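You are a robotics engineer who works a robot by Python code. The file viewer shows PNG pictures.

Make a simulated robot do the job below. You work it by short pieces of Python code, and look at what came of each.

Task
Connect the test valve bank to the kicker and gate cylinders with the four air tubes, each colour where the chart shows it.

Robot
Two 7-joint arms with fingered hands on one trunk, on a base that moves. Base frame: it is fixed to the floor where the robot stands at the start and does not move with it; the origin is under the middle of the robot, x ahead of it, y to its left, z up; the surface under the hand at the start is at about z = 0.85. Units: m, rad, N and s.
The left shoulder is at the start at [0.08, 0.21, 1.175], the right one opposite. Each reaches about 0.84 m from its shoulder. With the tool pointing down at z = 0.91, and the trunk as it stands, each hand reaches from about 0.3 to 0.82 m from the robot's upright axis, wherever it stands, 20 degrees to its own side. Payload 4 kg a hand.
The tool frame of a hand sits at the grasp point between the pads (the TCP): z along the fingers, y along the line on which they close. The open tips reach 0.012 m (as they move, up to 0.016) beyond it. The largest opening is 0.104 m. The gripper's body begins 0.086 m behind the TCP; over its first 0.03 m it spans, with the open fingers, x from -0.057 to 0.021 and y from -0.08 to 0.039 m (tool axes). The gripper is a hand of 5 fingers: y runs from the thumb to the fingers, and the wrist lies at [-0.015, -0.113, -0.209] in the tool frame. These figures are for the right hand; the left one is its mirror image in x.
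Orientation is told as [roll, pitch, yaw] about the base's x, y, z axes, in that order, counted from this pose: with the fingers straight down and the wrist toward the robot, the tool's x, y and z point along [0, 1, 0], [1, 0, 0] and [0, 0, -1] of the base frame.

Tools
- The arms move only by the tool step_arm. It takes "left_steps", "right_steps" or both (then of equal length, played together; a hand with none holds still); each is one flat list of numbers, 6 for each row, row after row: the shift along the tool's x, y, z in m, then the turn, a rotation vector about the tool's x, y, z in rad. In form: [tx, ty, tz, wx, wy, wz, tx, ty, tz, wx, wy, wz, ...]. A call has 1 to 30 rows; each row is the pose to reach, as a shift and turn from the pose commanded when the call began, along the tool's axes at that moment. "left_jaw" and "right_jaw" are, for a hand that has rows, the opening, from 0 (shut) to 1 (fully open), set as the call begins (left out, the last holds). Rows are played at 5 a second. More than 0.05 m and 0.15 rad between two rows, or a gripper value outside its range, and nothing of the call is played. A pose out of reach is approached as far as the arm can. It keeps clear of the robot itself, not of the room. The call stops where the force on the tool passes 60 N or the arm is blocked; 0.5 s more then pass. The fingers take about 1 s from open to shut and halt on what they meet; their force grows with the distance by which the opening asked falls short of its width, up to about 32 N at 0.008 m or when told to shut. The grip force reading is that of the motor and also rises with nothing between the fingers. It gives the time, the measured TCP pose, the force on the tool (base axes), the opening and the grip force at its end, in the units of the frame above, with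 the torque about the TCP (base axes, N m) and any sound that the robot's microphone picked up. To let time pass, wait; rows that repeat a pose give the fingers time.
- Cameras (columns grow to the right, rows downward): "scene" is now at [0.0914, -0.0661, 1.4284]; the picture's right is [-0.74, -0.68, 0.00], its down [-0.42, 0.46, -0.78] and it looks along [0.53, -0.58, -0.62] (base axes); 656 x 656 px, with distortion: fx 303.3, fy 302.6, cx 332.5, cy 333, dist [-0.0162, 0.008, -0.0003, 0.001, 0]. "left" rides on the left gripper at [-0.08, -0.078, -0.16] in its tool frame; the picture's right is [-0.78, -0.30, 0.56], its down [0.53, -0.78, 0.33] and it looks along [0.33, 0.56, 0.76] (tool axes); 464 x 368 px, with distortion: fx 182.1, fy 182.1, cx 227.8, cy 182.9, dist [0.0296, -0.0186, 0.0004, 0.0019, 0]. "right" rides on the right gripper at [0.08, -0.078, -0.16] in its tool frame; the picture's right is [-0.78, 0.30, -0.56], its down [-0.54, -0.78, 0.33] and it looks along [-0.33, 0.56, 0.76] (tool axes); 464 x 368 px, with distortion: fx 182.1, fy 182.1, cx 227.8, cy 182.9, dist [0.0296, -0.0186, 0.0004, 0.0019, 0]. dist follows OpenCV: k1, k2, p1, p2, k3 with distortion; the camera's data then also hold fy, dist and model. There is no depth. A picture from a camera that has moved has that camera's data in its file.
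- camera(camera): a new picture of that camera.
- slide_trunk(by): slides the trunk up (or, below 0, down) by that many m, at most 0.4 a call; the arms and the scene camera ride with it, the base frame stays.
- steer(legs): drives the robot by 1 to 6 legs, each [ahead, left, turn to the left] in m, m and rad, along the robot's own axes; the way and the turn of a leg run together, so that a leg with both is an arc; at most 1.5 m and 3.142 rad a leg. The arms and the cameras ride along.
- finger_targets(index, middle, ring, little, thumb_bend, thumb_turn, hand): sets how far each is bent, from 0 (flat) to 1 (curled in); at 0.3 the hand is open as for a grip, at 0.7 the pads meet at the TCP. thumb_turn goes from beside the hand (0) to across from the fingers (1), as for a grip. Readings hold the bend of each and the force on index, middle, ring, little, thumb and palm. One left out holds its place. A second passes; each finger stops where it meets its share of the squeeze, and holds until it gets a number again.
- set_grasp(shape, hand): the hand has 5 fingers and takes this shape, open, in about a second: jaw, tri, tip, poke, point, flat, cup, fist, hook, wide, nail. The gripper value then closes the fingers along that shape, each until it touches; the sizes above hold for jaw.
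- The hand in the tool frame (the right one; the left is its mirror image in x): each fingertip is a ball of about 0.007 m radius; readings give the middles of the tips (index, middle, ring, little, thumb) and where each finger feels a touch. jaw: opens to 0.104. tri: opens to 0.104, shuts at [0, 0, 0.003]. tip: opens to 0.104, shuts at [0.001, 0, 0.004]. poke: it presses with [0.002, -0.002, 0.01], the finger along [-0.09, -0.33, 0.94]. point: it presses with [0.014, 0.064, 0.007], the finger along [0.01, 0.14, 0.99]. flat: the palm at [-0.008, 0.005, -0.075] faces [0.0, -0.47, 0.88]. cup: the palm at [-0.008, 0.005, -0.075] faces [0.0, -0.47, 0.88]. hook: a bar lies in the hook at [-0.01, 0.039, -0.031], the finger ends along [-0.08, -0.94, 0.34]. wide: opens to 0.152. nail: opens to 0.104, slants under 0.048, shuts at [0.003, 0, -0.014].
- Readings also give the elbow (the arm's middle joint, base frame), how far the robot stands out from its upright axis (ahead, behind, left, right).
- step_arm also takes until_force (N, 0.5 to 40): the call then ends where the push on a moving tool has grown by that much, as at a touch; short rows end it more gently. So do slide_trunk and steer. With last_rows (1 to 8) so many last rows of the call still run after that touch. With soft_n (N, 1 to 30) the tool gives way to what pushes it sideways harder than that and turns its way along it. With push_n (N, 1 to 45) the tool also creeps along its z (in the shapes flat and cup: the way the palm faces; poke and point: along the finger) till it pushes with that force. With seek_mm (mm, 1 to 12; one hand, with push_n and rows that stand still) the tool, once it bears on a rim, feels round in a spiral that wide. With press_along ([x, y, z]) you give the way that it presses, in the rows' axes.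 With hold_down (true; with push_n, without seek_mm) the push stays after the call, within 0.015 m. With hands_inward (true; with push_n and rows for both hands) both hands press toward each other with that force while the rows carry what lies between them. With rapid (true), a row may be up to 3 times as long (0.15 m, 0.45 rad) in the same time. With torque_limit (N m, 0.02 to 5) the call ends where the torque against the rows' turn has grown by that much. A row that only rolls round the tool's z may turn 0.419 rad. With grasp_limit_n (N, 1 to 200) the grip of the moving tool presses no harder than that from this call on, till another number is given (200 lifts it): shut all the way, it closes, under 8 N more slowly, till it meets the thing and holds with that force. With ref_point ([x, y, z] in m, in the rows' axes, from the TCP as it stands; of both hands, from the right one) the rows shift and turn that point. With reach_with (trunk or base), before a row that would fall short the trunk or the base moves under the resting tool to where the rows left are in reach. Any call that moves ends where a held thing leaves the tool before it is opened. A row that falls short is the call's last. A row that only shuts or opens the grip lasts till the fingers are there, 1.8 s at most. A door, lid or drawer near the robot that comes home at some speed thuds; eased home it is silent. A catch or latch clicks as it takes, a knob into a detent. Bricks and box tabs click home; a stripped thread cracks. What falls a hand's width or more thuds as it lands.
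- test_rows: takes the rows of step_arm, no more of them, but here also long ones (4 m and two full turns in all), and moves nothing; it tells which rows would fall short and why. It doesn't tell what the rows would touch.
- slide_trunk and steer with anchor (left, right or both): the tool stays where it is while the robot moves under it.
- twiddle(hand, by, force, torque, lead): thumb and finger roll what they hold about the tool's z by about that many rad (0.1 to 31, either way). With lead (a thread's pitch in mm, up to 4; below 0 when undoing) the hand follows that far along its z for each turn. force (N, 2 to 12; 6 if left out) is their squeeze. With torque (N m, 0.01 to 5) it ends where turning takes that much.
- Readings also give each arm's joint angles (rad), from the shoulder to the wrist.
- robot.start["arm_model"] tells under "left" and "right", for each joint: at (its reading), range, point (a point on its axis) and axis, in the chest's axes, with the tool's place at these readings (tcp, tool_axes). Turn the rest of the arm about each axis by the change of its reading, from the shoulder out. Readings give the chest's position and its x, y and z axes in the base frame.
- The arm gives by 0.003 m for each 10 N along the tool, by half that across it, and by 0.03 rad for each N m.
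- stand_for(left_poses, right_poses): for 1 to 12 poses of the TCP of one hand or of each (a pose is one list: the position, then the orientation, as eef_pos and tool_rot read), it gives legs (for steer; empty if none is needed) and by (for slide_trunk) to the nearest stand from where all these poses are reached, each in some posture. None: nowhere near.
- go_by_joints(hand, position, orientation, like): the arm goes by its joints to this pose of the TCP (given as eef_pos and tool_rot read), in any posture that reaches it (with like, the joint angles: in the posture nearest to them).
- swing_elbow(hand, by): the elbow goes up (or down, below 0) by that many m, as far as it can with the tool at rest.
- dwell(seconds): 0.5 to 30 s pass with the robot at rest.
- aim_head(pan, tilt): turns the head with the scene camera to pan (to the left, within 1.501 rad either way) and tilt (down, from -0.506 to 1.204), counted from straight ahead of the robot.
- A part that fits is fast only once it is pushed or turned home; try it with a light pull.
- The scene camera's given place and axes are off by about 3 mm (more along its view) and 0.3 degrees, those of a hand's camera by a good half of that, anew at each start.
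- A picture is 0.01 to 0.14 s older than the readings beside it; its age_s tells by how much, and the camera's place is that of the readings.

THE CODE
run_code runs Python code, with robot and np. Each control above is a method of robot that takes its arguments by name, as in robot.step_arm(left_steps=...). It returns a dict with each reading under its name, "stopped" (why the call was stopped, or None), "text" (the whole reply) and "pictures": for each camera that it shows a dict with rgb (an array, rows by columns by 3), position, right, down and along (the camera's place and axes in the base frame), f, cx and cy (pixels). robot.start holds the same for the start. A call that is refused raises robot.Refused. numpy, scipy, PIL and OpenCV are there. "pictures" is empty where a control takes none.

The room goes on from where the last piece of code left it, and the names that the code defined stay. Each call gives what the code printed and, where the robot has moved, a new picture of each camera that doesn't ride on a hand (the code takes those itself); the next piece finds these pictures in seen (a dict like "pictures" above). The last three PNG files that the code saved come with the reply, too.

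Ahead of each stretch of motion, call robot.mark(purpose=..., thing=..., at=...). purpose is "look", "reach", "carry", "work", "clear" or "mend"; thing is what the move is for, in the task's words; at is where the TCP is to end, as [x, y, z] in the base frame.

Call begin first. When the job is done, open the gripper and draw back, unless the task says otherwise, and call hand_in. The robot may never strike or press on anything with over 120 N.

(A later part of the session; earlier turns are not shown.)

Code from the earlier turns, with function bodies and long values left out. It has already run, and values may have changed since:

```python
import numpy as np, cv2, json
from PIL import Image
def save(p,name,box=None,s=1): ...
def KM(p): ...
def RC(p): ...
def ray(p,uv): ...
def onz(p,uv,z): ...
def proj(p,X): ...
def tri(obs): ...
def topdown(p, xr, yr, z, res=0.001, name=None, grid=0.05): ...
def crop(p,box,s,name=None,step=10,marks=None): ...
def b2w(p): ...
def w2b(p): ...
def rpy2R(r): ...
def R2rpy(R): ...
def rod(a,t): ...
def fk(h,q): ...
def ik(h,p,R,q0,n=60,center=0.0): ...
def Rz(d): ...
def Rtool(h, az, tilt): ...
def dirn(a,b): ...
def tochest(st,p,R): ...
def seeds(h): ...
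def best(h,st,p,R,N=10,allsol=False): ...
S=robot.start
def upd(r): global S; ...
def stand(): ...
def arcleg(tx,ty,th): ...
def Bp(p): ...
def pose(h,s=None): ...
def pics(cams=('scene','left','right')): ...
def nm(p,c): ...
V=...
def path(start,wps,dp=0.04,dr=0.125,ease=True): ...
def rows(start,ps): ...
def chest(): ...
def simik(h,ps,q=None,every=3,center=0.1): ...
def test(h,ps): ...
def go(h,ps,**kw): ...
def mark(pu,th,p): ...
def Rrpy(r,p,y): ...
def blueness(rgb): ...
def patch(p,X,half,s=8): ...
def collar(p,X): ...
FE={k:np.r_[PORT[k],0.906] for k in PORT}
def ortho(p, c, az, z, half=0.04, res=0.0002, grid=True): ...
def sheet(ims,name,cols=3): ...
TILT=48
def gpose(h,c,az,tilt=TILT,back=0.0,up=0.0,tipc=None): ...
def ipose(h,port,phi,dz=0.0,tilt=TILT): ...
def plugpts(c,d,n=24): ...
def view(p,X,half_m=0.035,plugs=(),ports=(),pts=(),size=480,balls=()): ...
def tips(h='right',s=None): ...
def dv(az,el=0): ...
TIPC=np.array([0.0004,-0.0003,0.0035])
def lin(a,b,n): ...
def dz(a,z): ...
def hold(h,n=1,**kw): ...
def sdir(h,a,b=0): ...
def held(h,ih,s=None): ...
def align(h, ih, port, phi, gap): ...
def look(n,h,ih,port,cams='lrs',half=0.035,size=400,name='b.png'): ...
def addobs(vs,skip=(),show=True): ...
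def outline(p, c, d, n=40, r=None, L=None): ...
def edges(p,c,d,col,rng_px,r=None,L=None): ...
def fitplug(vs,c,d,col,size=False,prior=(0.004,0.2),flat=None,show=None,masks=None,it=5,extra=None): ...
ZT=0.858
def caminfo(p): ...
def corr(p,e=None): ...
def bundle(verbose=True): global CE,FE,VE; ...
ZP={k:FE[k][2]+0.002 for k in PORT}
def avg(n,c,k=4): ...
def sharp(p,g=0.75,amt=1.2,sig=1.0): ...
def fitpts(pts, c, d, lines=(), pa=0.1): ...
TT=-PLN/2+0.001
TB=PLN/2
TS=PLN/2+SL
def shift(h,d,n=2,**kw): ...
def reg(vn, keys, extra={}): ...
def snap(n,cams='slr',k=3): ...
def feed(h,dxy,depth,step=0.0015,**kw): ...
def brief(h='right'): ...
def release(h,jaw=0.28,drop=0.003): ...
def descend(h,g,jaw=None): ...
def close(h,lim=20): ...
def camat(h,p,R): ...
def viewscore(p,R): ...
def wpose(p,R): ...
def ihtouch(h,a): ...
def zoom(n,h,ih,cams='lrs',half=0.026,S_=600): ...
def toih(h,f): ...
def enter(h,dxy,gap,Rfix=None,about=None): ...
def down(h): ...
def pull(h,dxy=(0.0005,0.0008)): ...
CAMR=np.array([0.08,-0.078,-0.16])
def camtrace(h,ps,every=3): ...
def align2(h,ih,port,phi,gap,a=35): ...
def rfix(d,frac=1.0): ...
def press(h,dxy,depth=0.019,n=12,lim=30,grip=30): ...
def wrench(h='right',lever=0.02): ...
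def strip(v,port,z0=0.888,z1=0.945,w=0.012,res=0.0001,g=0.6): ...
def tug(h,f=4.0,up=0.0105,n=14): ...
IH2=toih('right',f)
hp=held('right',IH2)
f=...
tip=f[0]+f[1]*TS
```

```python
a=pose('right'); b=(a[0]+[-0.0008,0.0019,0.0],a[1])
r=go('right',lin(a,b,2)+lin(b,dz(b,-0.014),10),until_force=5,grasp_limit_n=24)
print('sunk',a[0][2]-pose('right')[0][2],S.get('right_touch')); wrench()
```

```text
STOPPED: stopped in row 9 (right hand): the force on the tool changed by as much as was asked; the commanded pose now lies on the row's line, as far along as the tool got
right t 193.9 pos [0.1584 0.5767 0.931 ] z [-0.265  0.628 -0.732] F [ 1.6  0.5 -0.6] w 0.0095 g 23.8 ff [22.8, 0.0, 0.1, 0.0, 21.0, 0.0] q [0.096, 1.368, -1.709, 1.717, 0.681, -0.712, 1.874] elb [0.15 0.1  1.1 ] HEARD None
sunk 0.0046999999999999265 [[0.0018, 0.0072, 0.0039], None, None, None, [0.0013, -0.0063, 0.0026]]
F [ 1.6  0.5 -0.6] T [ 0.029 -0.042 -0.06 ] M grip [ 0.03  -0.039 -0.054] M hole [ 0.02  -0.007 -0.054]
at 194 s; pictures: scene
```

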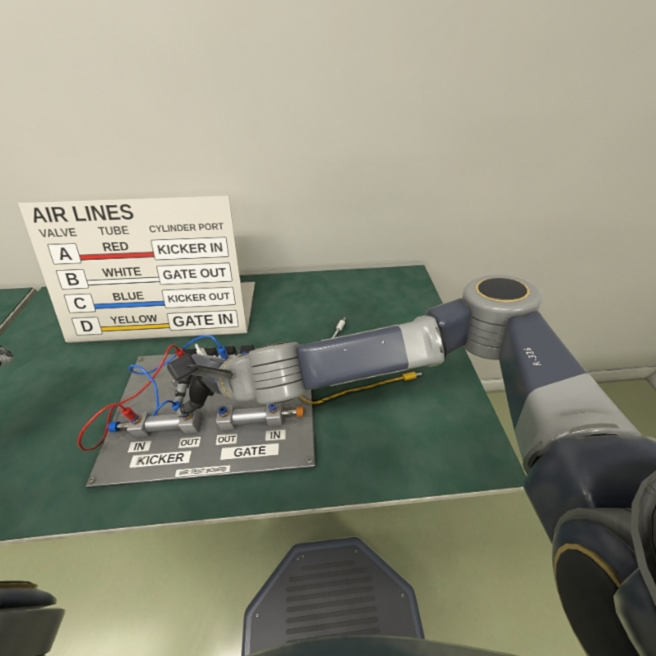

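```python
r=press('right',(-0.001,-0.0016),depth=0.0195)
wrench(); print(r.get('heard'))
```

```text
right t 196.5 pos [0.1606 0.5755 0.9196] z [-0.259  0.638 -0.725] F [ 5.6 -0.6 15.8] w 0.0095 g 29.7 ff [31.9, 0.1, 0.0, 0.0, 27.9, 0.0] q [0.108, 1.319, -1.721, 1.707, 0.621, -0.693, 1.874] elb [0.15 0.09 1.09] HEARD snap
sunk 0.0114 [[0.0018, 0.0086, 0.0041], None, None, None, [0.0028, -0.0049, 0.0018]]
F [ 5.6 -0.6 15.8] T [ 0.117 -0.07  -0.03 ] M grip [ 0.052 -0.062 -0.007] M hole [ 0.063  0.05  -0.007]
snap
at 197 s; pictures: scene
```

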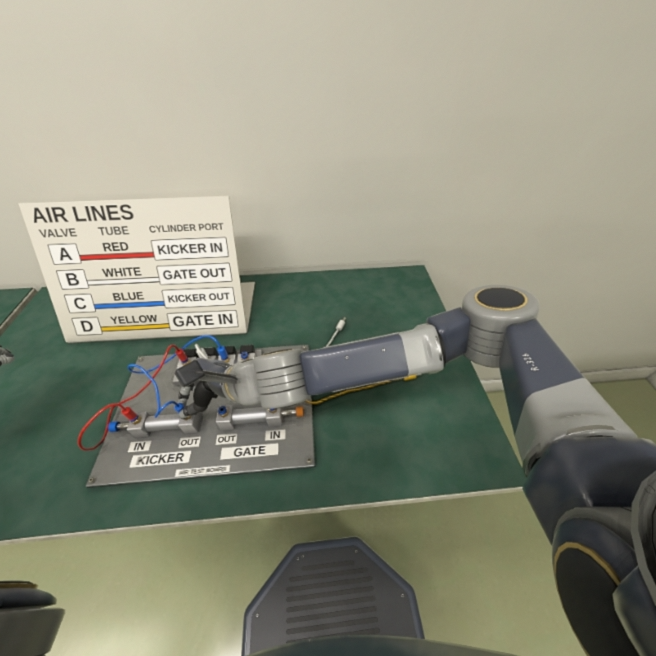

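```python
z0=pose('right')[0][2]
shift('right',(0.001,0.0008,0.0105),3); wrench()
```

```text
right t 197.4 pos [0.1604 0.5759 0.92  ] z [-0.263  0.627 -0.733] F [ 2.6 -2.1 -1.6] w 0.0091 g 30.4 ff [28.6, 0.0, 0.1, 0.1, 26.3, 0.0] q [0.101, 1.332, -1.712, 1.707, 0.651, -0.71, 1.866] elb [0.15 0.09 1.09] HEARD None
F [ 2.6 -2.1 -1.6] T [ 0.021 -0.024 -0.03 ] M grip [ 0.031 -0.019 -0.02 ] M hole [ 0.073  0.034 -0.02 ]
at 197 s; pictures: scene
```

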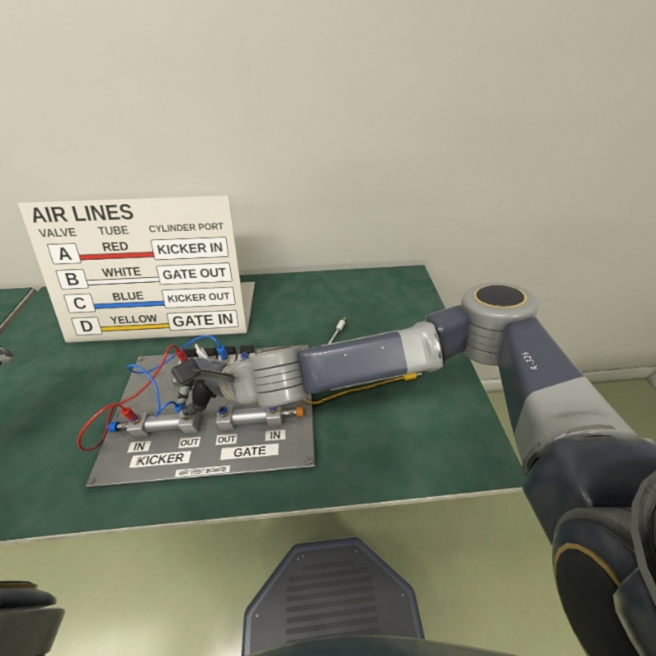

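```python
r=tug('right',f=2.0,up=0.0045,n=6); wrench()
snap(75); reg('l75',['KO','GO','KI'])
Image.fromarray(np.hstack([strip('l75',k) for k in ['KO','KI']])).save('a.png')
```

```text
STOPPED: stopped in row 3 (right hand): the force on the tool changed by as much as was asked; the commanded pose now lies on the row's line, as far along as the tool got
right t 198.5 pos [0.1604 0.576  0.9201] z [-0.263  0.628 -0.732] F [ 2.6 -0.3 -1. ] w 0.0092 g 29.8 ff [28.2, 0.0, 0.1, 0.1, 25.9, 0.0] q [0.099, 1.332, -1.71, 1.707, 0.651, -0.714, 1.866] elb [0.15 0.09 1.09] HEARD None
rose 0.0001
F [ 2.6 -0.3 -1. ] T [ 0.026 -0.011 -0.04 ] M grip [ 0.03  -0.008 -0.031] M hole [ 0.036  0.045 -0.031]
l75 ['KO', 'GO', 'KI'] [ 5.9  3.7 -0.1 -0.  -0.3 -1.4] [-0.3 -0.6  1.4  0.   0.7 -5.8]
at 198 s; pictures: scene, a.png
```

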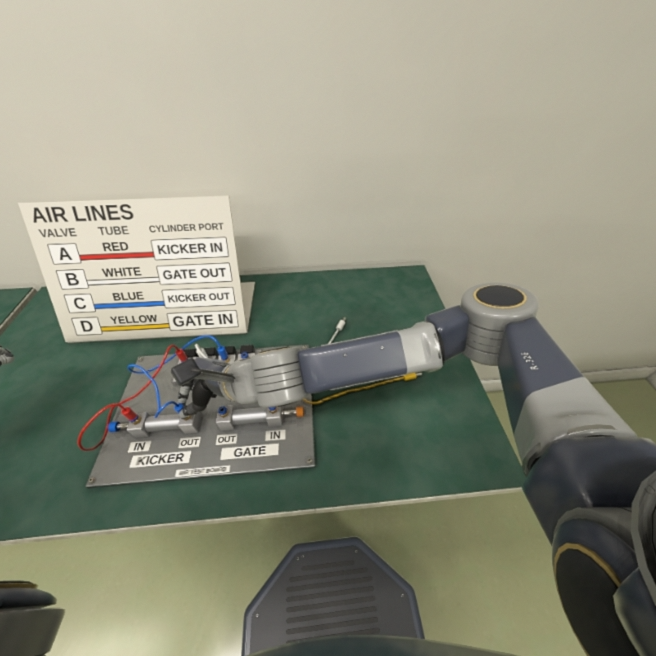

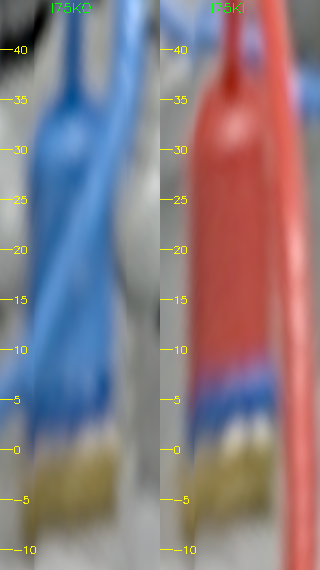

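```python
print([k for k in V][-30:])
ks=[k for k in V if k[0]=='s'][-10:]
ims=[]
for k in ks:
    o=ortho(V[k],(0.27,0.28),0,ZT,half=0.2,res=0.001,grid=False); cv2.putText(o,k,(5,15),0,0.6,(0,255,0),1); ims.append(o)
Image.fromarray(np.vstack([np.hstack(ims[:5]),np.hstack(ims[5:])])).save('a.png')
```

```text
['s58', 'r59', 'r60', 'l61', 'r61', 'r62', 'r63', 'r64', 'l65', 'r65', 'r66', 's67', 's68', 'l68', 'r68', 's69', 'l69', 'r69', 'r70', 'r71', 'r72', 's73', 'l73', 'r73', 's74', 'l74', 'r74', 's75', 'l75', 'r75']
at 198 s; pictures: a.png
```

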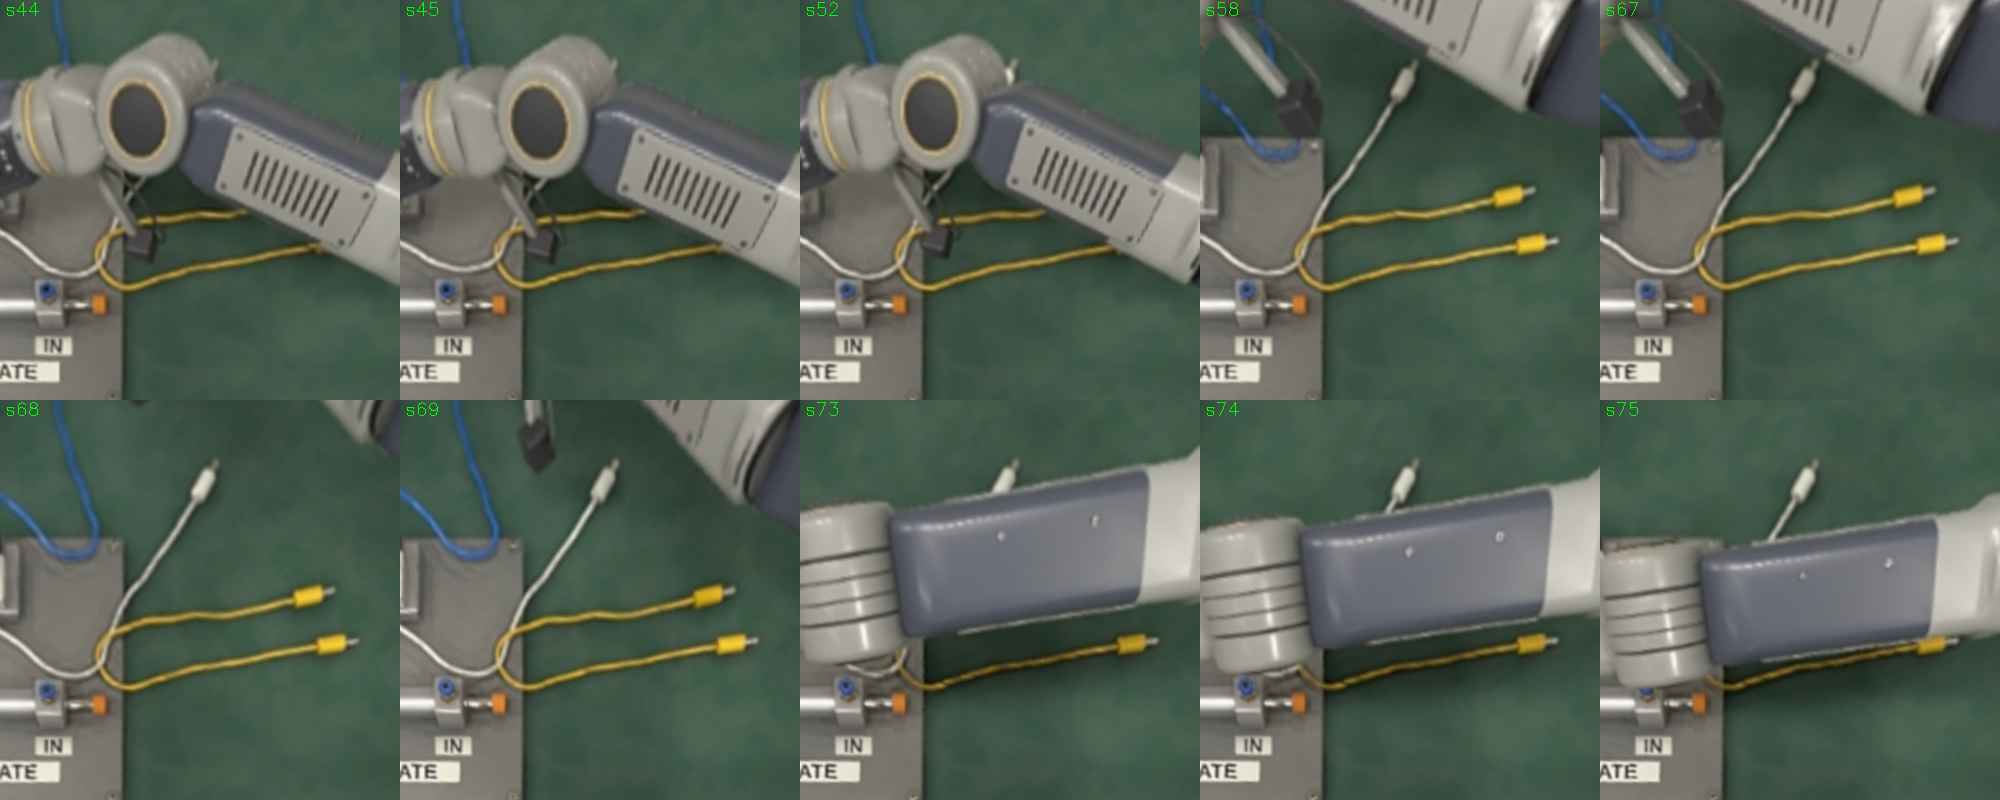

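```python
sheet([ortho(V['s69'],(0.274,0.171),-80,ZT,half=0.04,res=0.0002),ortho(V['s69'],(0.226,0.148),-83,ZT,half=0.04,res=0.0002),ortho(V['s69'],(0.385,0.277),-30,ZT,half=0.04,res=0.0002),
ortho(V['s68'],(0.274,0.171),-80,ZT,half=0.04,res=0.0002),ortho(V['s68'],(0.226,0.148),-83,ZT,half=0.04,res=0.0002),ortho(V['s68'],(0.385,0.277),-30,ZT,half=0.04,res=0.0002)],'a.png',3)
Image.fromarray(ortho(V['s69'],(0.24,0.42),0,0.86,half=0.12,res=0.0003,grid=False)).save('b.png')
print(TILT,TIPC,CAMR)
```

```text
48 [ 0.0004 -0.0003  0.0035] [ 0.08  -0.078 -0.16 ]
at 198 s; pictures: a.png, b.png
```

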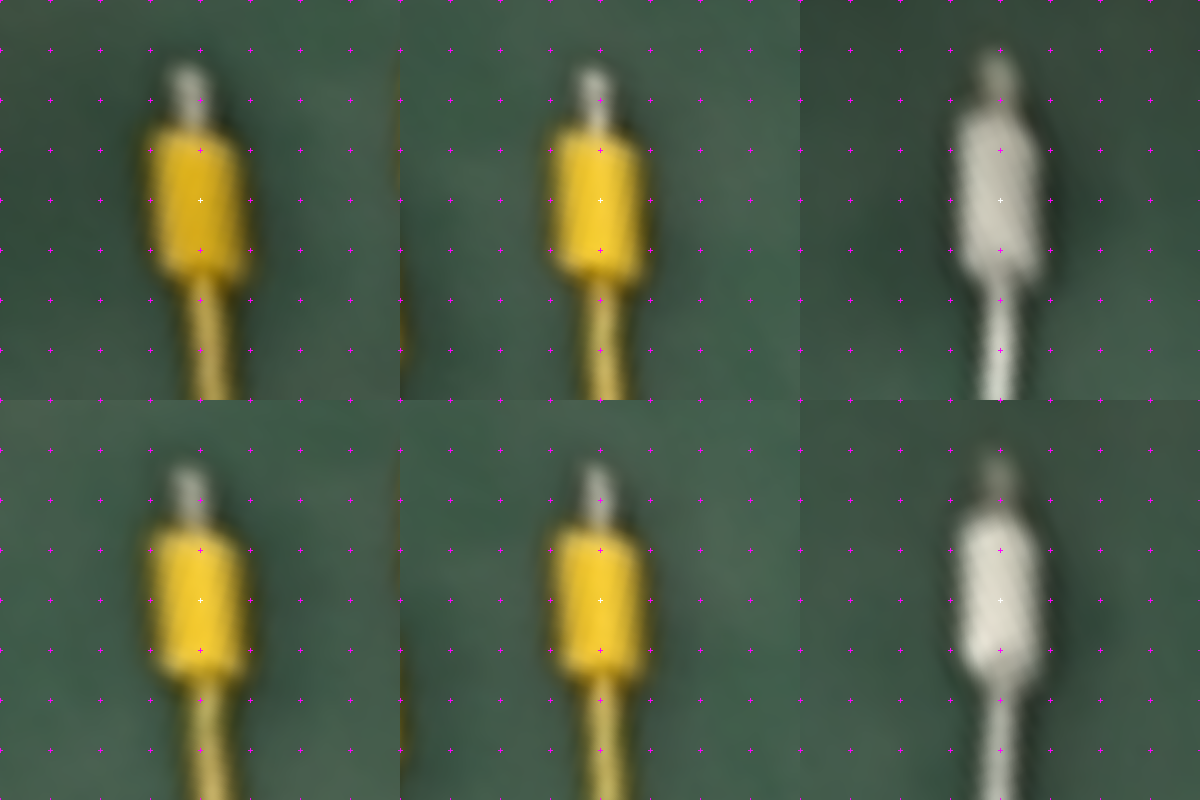

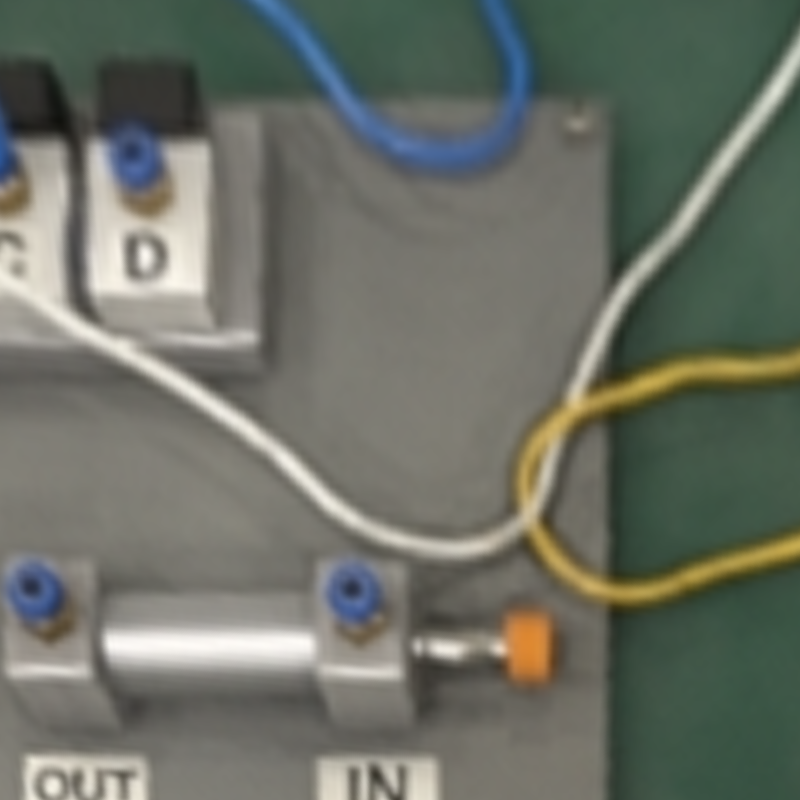

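```python
y2=np.array([0.2741,0.172,ZT]); az=-75
pre=gpose('right',y2,az,back=0.015,up=0.02); g=gpose('right',y2,az)
a=pose('right')
w1=(a[0]-0.035*a[1][:,2]+[0,0,0.002],a[1])
w2_=(np.array([0.185,0.47,1.0]),Rtool('right',-70,-25))
w3=(np.array([0.24,0.30,0.99]),Rtool('right',-73,18))
ps=path(a,[w1,w2_,w3,pre])
print(len(ps)); q=simik('right',ps,every=2); camtrace('right',ps,2)
q=simik('right',lin(pre,g,3),q=q,every=1); camtrace('right',[g],1)
print(robot.test_rows(right_steps=rows(a,ps))['text'])
print(chest())
```

```text
15
0 err 0.0000 mg 0.83 [ 0.15  1.3  -1.64  1.73  0.72 -0.75  1.74] elb [0.15 0.08 1.08] wr [0.12 0.38 1.08]
2 err 0.0000 mg 0.71 [ 0.25  1.43 -1.49  1.86  0.94 -1.02  1.55] elb [0.15 0.05 1.12] wr [0.12 0.35 1.16]
4 err 0.0000 mg 0.64 [ 0.32  1.53 -1.41  1.92  1.04 -1.27  1.41] elb [0.14 0.03 1.15] wr [0.11 0.33 1.19]
6 err 0.0000 mg 0.53 [ 0.36  1.63 -1.44  1.93  1.08 -1.41  1.3 ] elb [0.14 0.02 1.18] wr [0.11 0.32 1.21]
8 err 0.0000 mg 0.45 [ 0.38  1.71 -1.51  1.93  1.06 -1.52  1.21] elb [0.13 0.02 1.2 ] wr [0.12 0.32 1.2 ]
10 err 0.0000 mg 0.41 [ 0.39  1.75 -1.62  1.94  0.99 -1.6   1.14] elb [0.13 0.01 1.22] wr [0.12 0.31 1.18]
12 err 0.0000 mg 0.35 [ 0.38  1.68 -1.86  1.93  0.77 -1.66  1.14] elb [0.13 0.02 1.2 ] wr [0.12 0.31 1.11]
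14 err 0.0000 mg 0.29 [ 0.37  1.54 -2.03  1.87  0.55 -1.71  1.13] elb [0.14 0.02 1.16] wr [0.12 0.3  1.04]
cam [(0.11, 0.49, 1.11), (0.11, 0.46, 1.16), (0.11, 0.44, 1.18), (0.12, 0.43, 1.16), (0.12, 0.41, 1.14), (0.13, 0.39, 1.1), (0.14, 0.36, 1.01), (0.15, 0.33, 0.94), (0.15, 0.33, 0.94)]
0 err 0.0000 mg 0.29 [ 0.39  1.5  -2.03  1.86  0.5  -1.71  1.11] elb [0.13 0.02 1.15] wr [0.12 0.29 1.03]
1 err 0.0000 mg 0.30 [ 0.41  1.45 -2.03  1.84  0.44 -1.71  1.09] elb [0.13 0.01 1.13] wr [0.13 0.29 1.02]
2 err 0.0000 mg 0.30 [ 0.43  1.4  -2.03  1.83  0.39 -1.71  1.07] elb [0.13 0.   1.12] wr [0.13 0.29 1.01]
cam [(0.15, 0.32, 0.91), (0.15, 0.32, 0.91)]
every row is in reach
right fingertips at the last pose, as now bent (base frame): [[0.503, -0.452, 0.89], [0.544, -0.444, 0.938], [0.538, -0.441, 0.956], [0.534, -0.44, 0.967], [0.506, -0.431, 0.891]]
(array([-0.21547252,  0.35198366,  1.1615    ]), array([[ 0.99998835, -0.00557994,  0.0025633 ],
       [ 0.00557994,  0.99998835,  0.00163692],
       [-0.0026    , -0.0016    ,  1.        ]]))
at 198 s; pictures: scene
```

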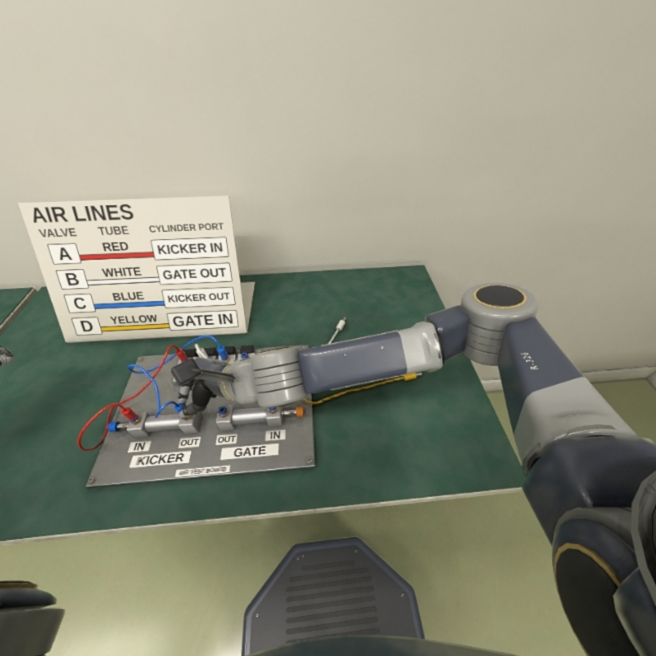

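```python
a=pose('right')
mark('clear','blue tube plug in KICKER OUT',a[0]-0.035*a[1][:,2])
release('right',0.26,0.0005)
a=pose('right')
mark('reach','yellow tube plug',pre[0])
w1=(a[0]-0.035*a[1][:,2]+[0,0,0.002],a[1])
ps=path(a,[w1,w2_,w3,pre])
go('right',ps)
snap(76)
save(V['r76'],'a.png',s=2)
sheet([ortho(V['r76'],y2,az,ZT,half=0.05,res=0.00025),ortho(V['s76'],y2,az,ZT,half=0.05,res=0.00025)],'b.png',2)
```

```text
right t 200.3 pos [0.159  0.5764 0.9217] z [-0.267  0.625 -0.734] F [-0.   0.5  0. ] w 0.0274 g 0.1 ff [0.0, 0.0, 0.0, 0.0, 0.0, 0.1] q [0.099, 1.335, -1.712, 1.707, 0.661, -0.709, 1.857] elb [0.15 0.09 1.09] HEARD None
right t 203.8 pos [0.2705 0.1847 0.8887] z [ 0.191 -0.718 -0.67 ] F [ 0.2  0.3 -0.5] w 0.0274 g 0.1 ff [0.0, 0.0, 0.0, 0.1, 0.1, 0.1] q [0.258, 1.717, -2.187, 1.873, 0.716, -1.599, 1.297] elb [0.15 0.05 1.21] HEARD None
at 204 s; pictures: scene, a.png, b.png
```

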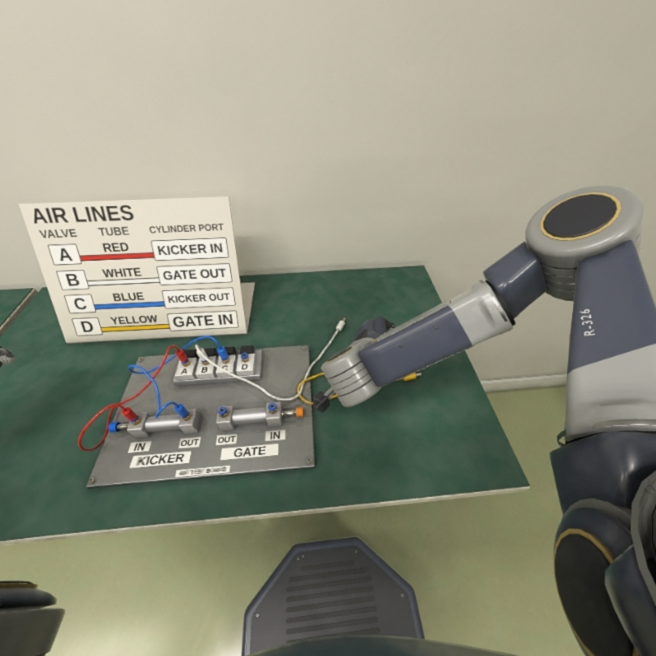

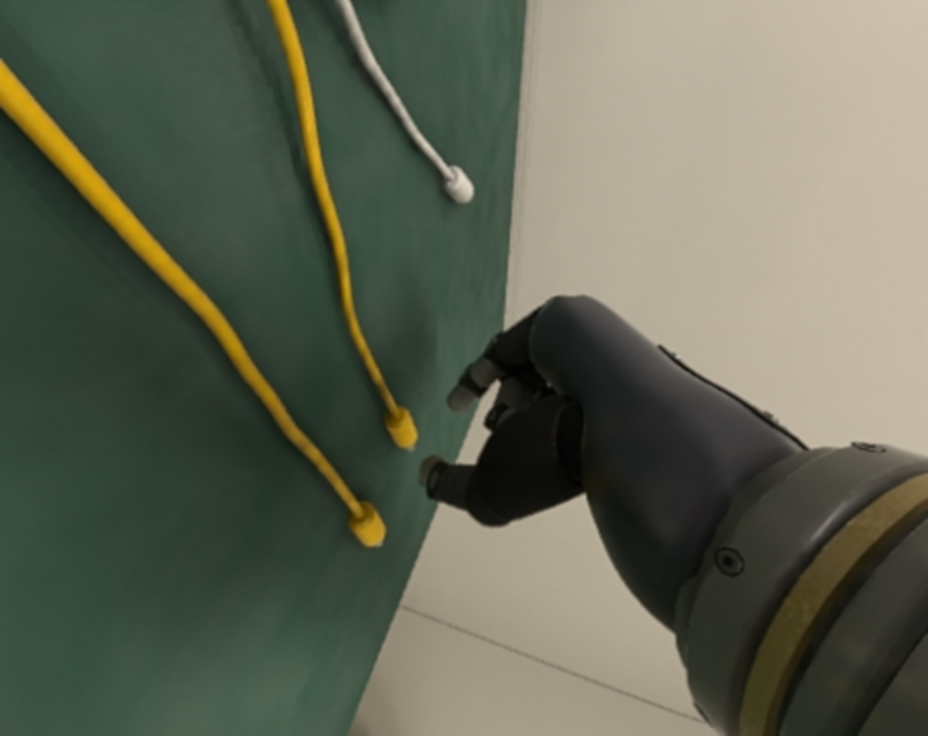

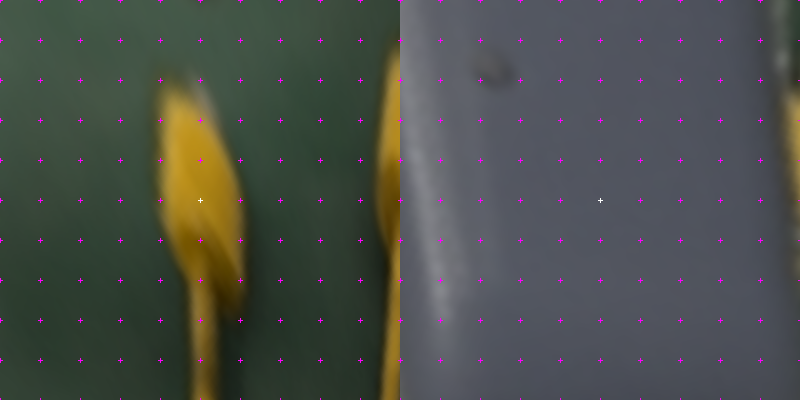

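```python
d=dv(az)
sheet([view(V['r76'],y2,0.035,plugs=[(y2,d)],size=600),view(V['r76'],y2,0.035,size=600)],'a.png',2)
print(tips('right'))
```

```text
[array([0.29118626, 0.18680912, 0.88585359]), array([0.24925009, 0.17641056, 0.88667665])]
at 204 s; pictures: a.png
```

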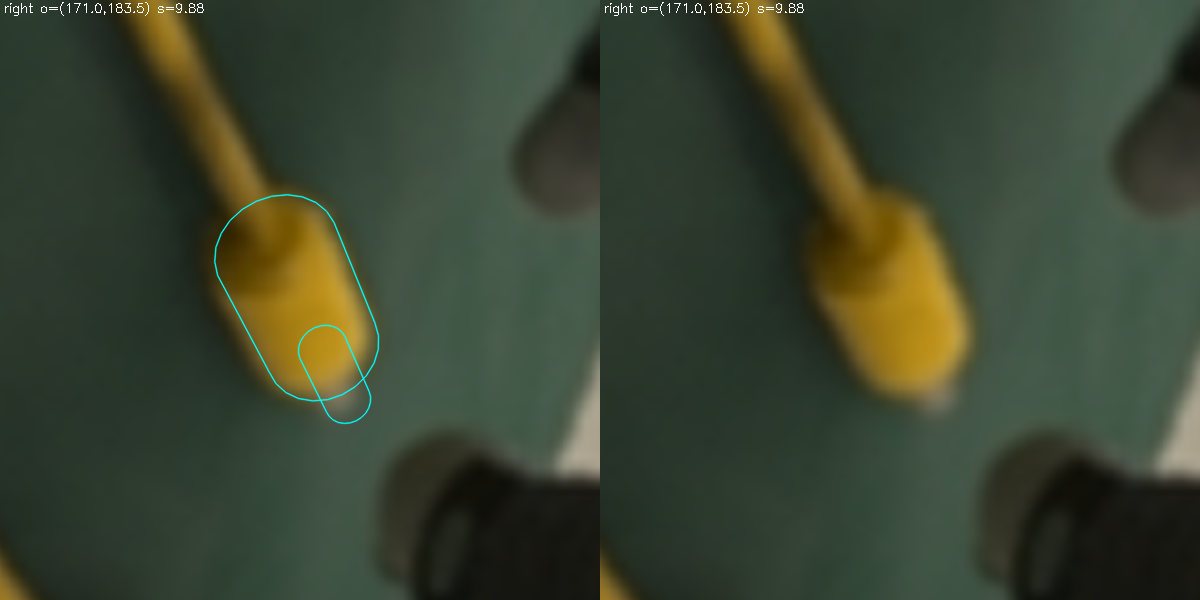

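```python
g=gpose('right',y2+[0,0.0005,0],az)
mark('reach','yellow tube plug',g[0])
descend('right',g)
snap(77,'r')
sheet([view(V['r77'],y2,0.035,plugs=[(y2,d)],size=600,balls=tips('right')),view(V['r77'],y2,0.035,size=600)],'a.png',2)
```

```text
STOPPED: stopped in row 10 (right hand): the force on the tool changed by as much as was asked; the commanded pose now lies on the row's line, as far along as the tool got
right t 206.8 pos [0.2727 0.175  0.8596] z [ 0.198 -0.718 -0.667] F [0.7 0.7 0.7] w 0.0277 g 0.0 ff [0.3, 0.0, 0.1, 0.0, 1.4, 0.0] q [0.258, 1.653, -2.26, 1.834, 0.641, -1.569, 1.342] elb [0.15 0.05 1.2 ] HEARD None
[[0.2934 0.1772 0.8569]
 [0.2527 0.1669 0.8581]] [[0.0032, 0.0233, 0.0119], None, None, None, [0.0035, -0.0247, 0.0123]]
at 207 s; pictures: scene, a.png
```

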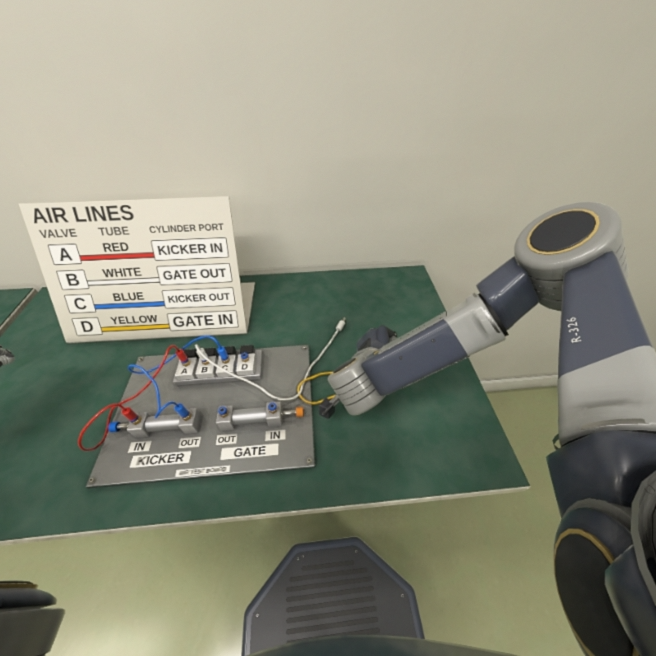

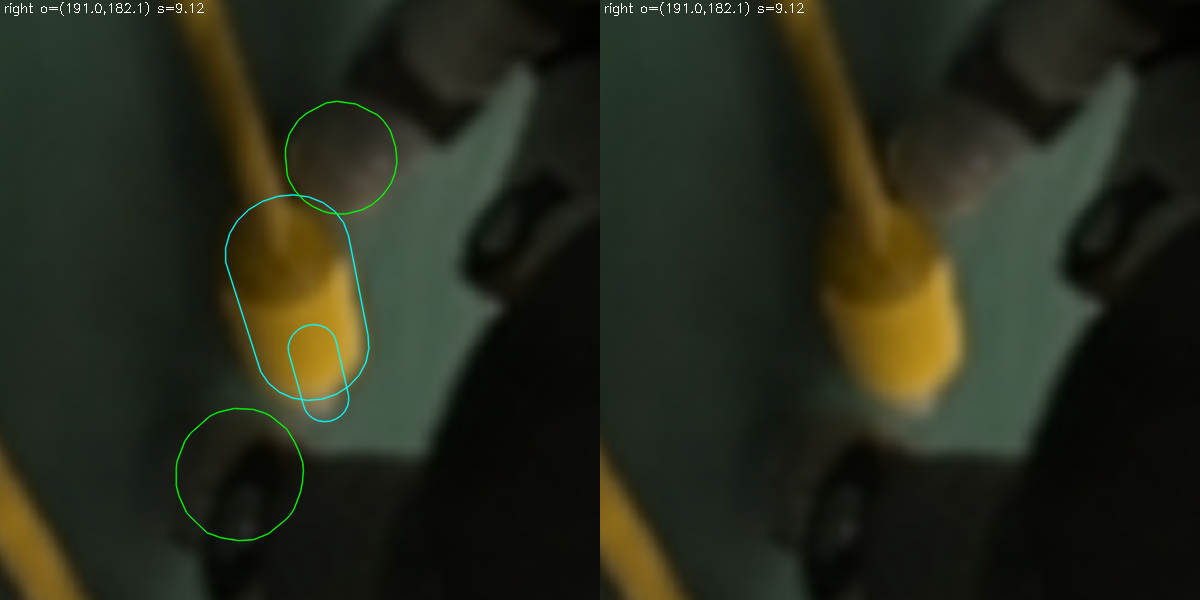

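```python
close('right')
IH=ihtouch('right',48); print(IH)
snap(78,'r')
hp=held('right',IH)
sheet([view(V['r78'],hp[0],0.035,plugs=[hp],size=600,balls=tips('right')),view(V['r78'],hp[0],0.035,size=600)],'a.png',2)
```

```text
right t 208.1 pos [0.274  0.1753 0.8607] z [ 0.199 -0.717 -0.668] F [1.4 0.3 2.6] w 0.0059 g 20.4 ff [17.1, 0.0, 0.0, 0.0, 14.4, 0.0] q [0.258, 1.653, -2.26, 1.834, 0.639, -1.571, 1.344] elb [0.15 0.05 1.2 ] HEARD None
[[0.0007, 0.0081, 0.006], None, None, None, [-0.0002, -0.006, 0.0023]] [0.0009, 0.0109, 0.005] [0.0007, -0.0107, 0.0035]
(array([0.00025, 0.00105, 0.00415]), array([-0.66913061,  0.        ,  0.74314483]))
at 208 s; pictures: scene, a.png
```

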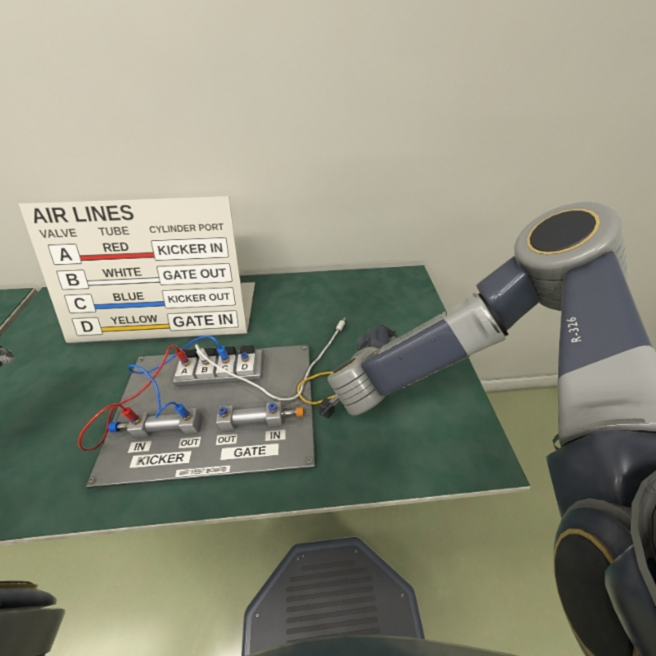

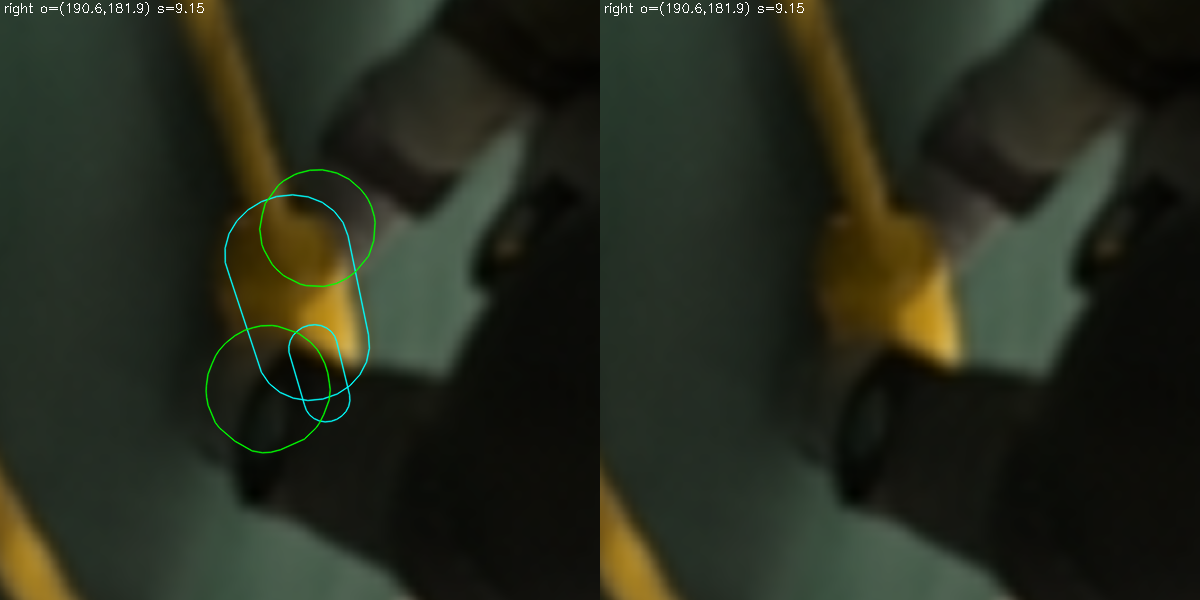

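```python
r=robot.camera(camera='right'); print([k for k in r])
upd(r); brief('right'); print(S.get('right_touch'),S['right_fingertips'])
```

```text
['stopped', 'text', 'taken', 'pictures']
right t 208.1 pos [0.274  0.1753 0.8607] z [ 0.199 -0.717 -0.668] F [1.4 0.3 2.6] w 0.0059 g 20.4 ff [17.1, 0.0, 0.0, 0.0, 14.4, 0.0] q [0.258, 1.653, -2.26, 1.834, 0.639, -1.571, 1.344] elb [0.15 0.05 1.2 ] HEARD None
[[0.0007, 0.0081, 0.006], None, None, None, [-0.0002, -0.006, 0.0023]] [[0.0009, 0.0109, 0.005], [-0.0074, -0.0035, -0.0492], [-0.0246, -0.0067, -0.0568], [-0.0363, -0.0081, -0.0635], [0.0007, -0.0107, 0.0035]]
at 208 s; pictures: none, as the robot has not moved
```

```python
a=pose('right')
hov=align('right',IH,'D',112,0.009); print(hov[0])
wp=[(a[0]+[0,0.004,0.035],a[1]),(np.array([0.272,0.27,0.965]),Rtool('right',-73,12)),(np.array([0.276,0.40,0.99]),Rtool('right',-70,-28)),(hov[0]+[0,-0.004,0.018],hov[1]),hov]
ps=path(a,wp); print(len(ps)); q=simik('right',ps,every=3); camtrace('right',ps,2)
print(robot.test_rows(right_steps=rows(a,ps))['text'])
```

```text
[0.27924989 0.48396447 0.94556095]
16
0 err 0.0000 mg 0.37 [ 0.34  1.6  -2.13  1.86  0.58 -1.64  1.22] elb [0.14 0.03 1.18] wr [0.13 0.29 1.03]
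3 err 0.0000 mg 0.45 [ 0.53  1.62 -1.75  1.94  0.75 -1.56  1.04] elb [ 0.11 -0.02  1.18] wr [0.14 0.27 1.13]
6 err 0.0000 mg 0.58 [ 0.57  1.56 -1.52  1.9   0.94 -1.43  1.  ] elb [ 0.11 -0.03  1.16] wr [0.16 0.26 1.18]
9 err 0.0000 mg 0.72 [ 0.57  1.44 -1.38  1.81  1.08 -1.26  0.98] elb [ 0.1  -0.03  1.12] wr [0.18 0.25 1.19]
12 err 0.0000 mg 0.87 [ 0.49  1.28 -1.3   1.69  1.15 -1.06  0.98] elb [ 0.11 -0.01  1.07] wr [0.21 0.26 1.16]
15 err 0.0000 mg 1.04 [ 0.35  1.1  -1.32  1.52  1.12 -0.84  0.93] elb [0.11 0.04 1.02] wr [0.23 0.3  1.09]
cam [(0.15, 0.32, 0.93), (0.15, 0.33, 1.0), (0.16, 0.34, 1.06), (0.17, 0.35, 1.11), (0.18, 0.36, 1.14), (0.19, 0.36, 1.16), (0.21, 0.37, 1.17), (0.22, 0.41, 1.14), (0.22, 0.41, 1.12)]
every row is in reach
right fingertips at the last pose, as now bent (base frame): [[0.78, -0.577, 0.943], [0.737, -0.562, 0.977], [0.72, -0.557, 0.972], [0.707, -0.556, 0.969], [0.778, -0.555, 0.944]]
at 208 s; pictures: scene
```

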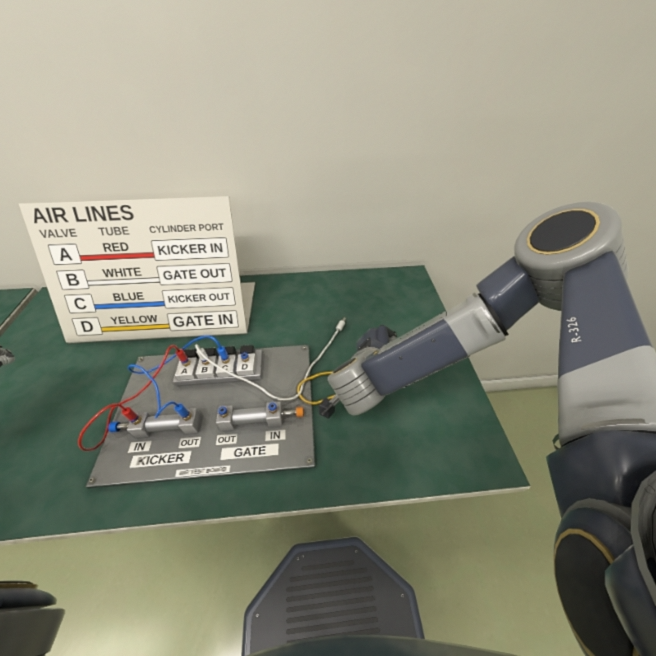

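```python
mark('carry','yellow tube plug to valve D',hov[0])
go('right',ps[:2]); t=S.get('right_touch'); print(t)
ok=t and t[0] and t[4] and abs(np.linalg.norm(np.array(t[0])-np.array(t[4]))-0.014)<0.0025 and S['right_gripper_width']>0.005
if ok:
    IH=ihtouch('right',48); hov=align('right',IH,'D',112,0.009)
    ps=path(pose('right'),wp[1:3]+[(hov[0]+[0,-0.004,0.018],hov[1]),hov])
    go('right',ps); print(S.get('right_touch'))
    IH=ihtouch('right',48)
snap(79)
if ok:
    reg('l79',['D','GO','GI','KI']); reg('r79',['D','GO','GI']); reg('s79',['D','GO','GI'])
    look(79,'right',IH,'D')
save(V['r79'],'a.png',s=2)
```

```text
right t 209.0 pos [0.276  0.1822 0.9084] z [ 0.183 -0.673 -0.717] F [-0.1 -0.5 -0.4] w 0.0052 g 8.6 ff [9.2, 0.1, 0.1, 0.1, 9.2, 0.1] q [0.332, 1.789, -2.119, 1.908, 0.763, -1.532, 1.26] elb [0.13 0.03 1.24] HEARD None
[[0.0008, 0.0073, 0.0039], None, None, None, [-0.0002, -0.007, 0.0038]]
right t 212.4 pos [0.2781 0.4861 0.9474] z [-0.251  0.624 -0.74 ] F [-0.6 -0.4 -0.5] w 0.0055 g 9.3 ff [11.2, 0.1, 0.0, 0.0, 11.2, 0.0] q [0.374, 1.325, -1.566, 1.538, 1.246, -0.628, 1.079] elb [0.13 0.02 1.09] HEARD None
[[0.001, 0.007, 0.0045], None, None, None, [0.0009, -0.0078, 0.0027]]
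l79 ['D', 'GO', 'GI', 'KI'] [ 0.1  0.3  0.6  0.1 -0.1 -0.1 -0.5 -0.3] [-1.6 -2.5  2.1 -0.3 -0.9 -6.1]
r79 ['GO'] [ 0. -0.] [ 0.3 -0.6  0.5 -1.1 -0.7 -0.1]
s79 ['D', 'GO', 'GI'] [-0.1 -0.3  0.   0.1  0.1  0.1] [ 0.  -0.  -0.1 -0.2  0.1  0. ]
at 213 s; pictures: scene, b.png, a.png
```

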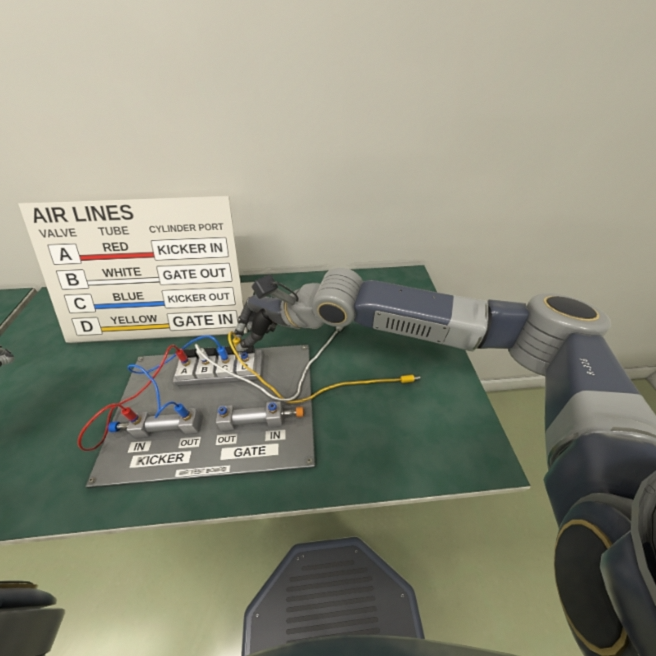

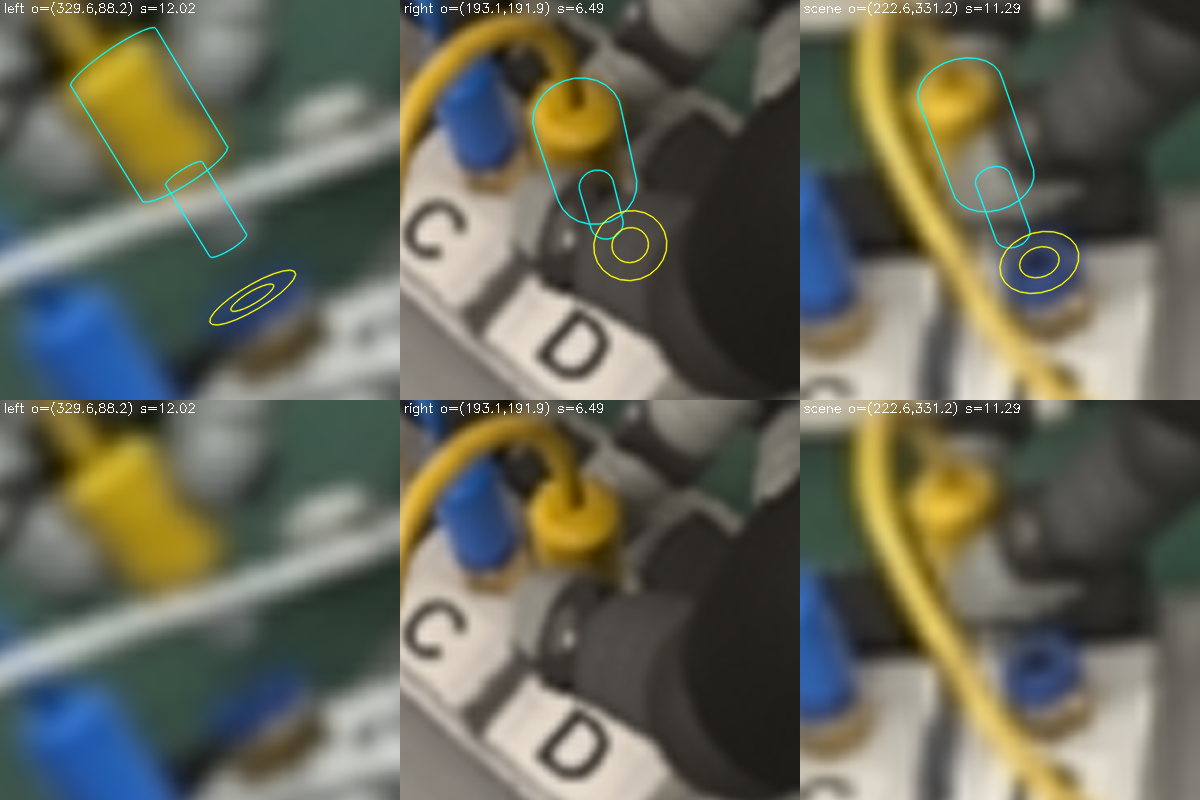

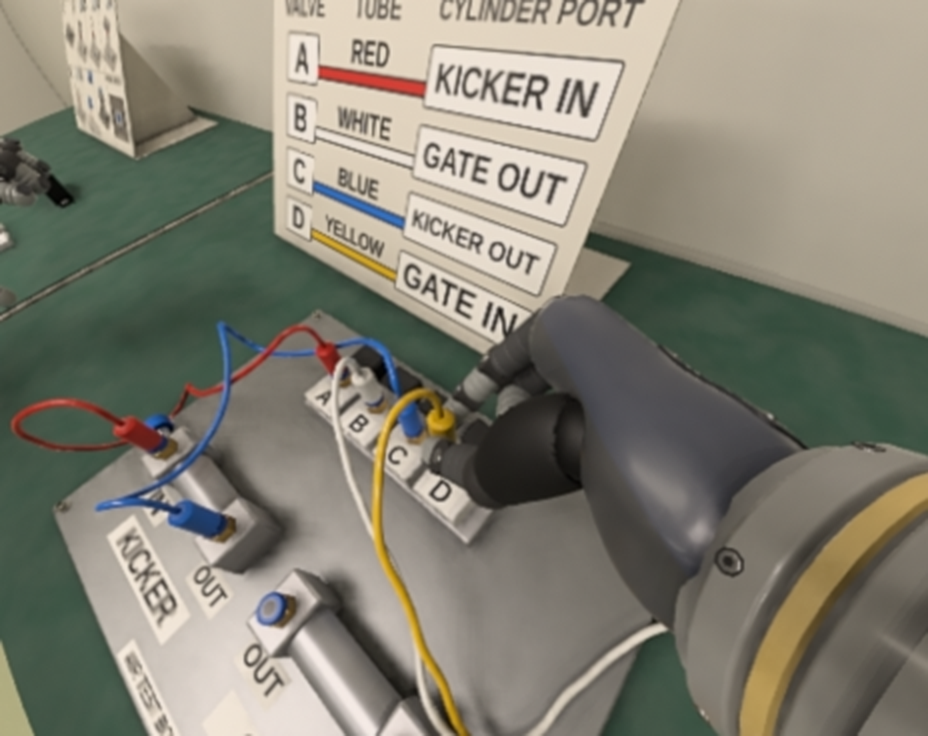

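```python
zoom(79,'right',IH,'lrs',half=0.03)
for c in 'lrs': print(c,proj(corr(V[c+'79']),np.r_[FE['D'][:2],ZP['D']])[0].round(1))
print(S['right_fingertips'])
```

```text
l pred top [339.2  93.3] bottom [344.9 102.6] tip [348.6 108.6]
r pred top [220.5 210.3] bottom [223.3 220.5] tip [224.9 226.2]
s pred top [236.9 339.4] bottom [239.7 347.1] tip [241.4 351.9]
l [350.6 112.9]
r [228.5 229.5]
s [243.8 354.4]
[[0.0018, 0.0102, 0.0051], [-0.008, -0.0026, -0.0592], [-0.0247, -0.0037, -0.0661], [-0.0366, -0.0056, -0.0706], [0.0011, -0.012, 0.0024]]
at 213 s; pictures: a.png, b.png, c.png
```

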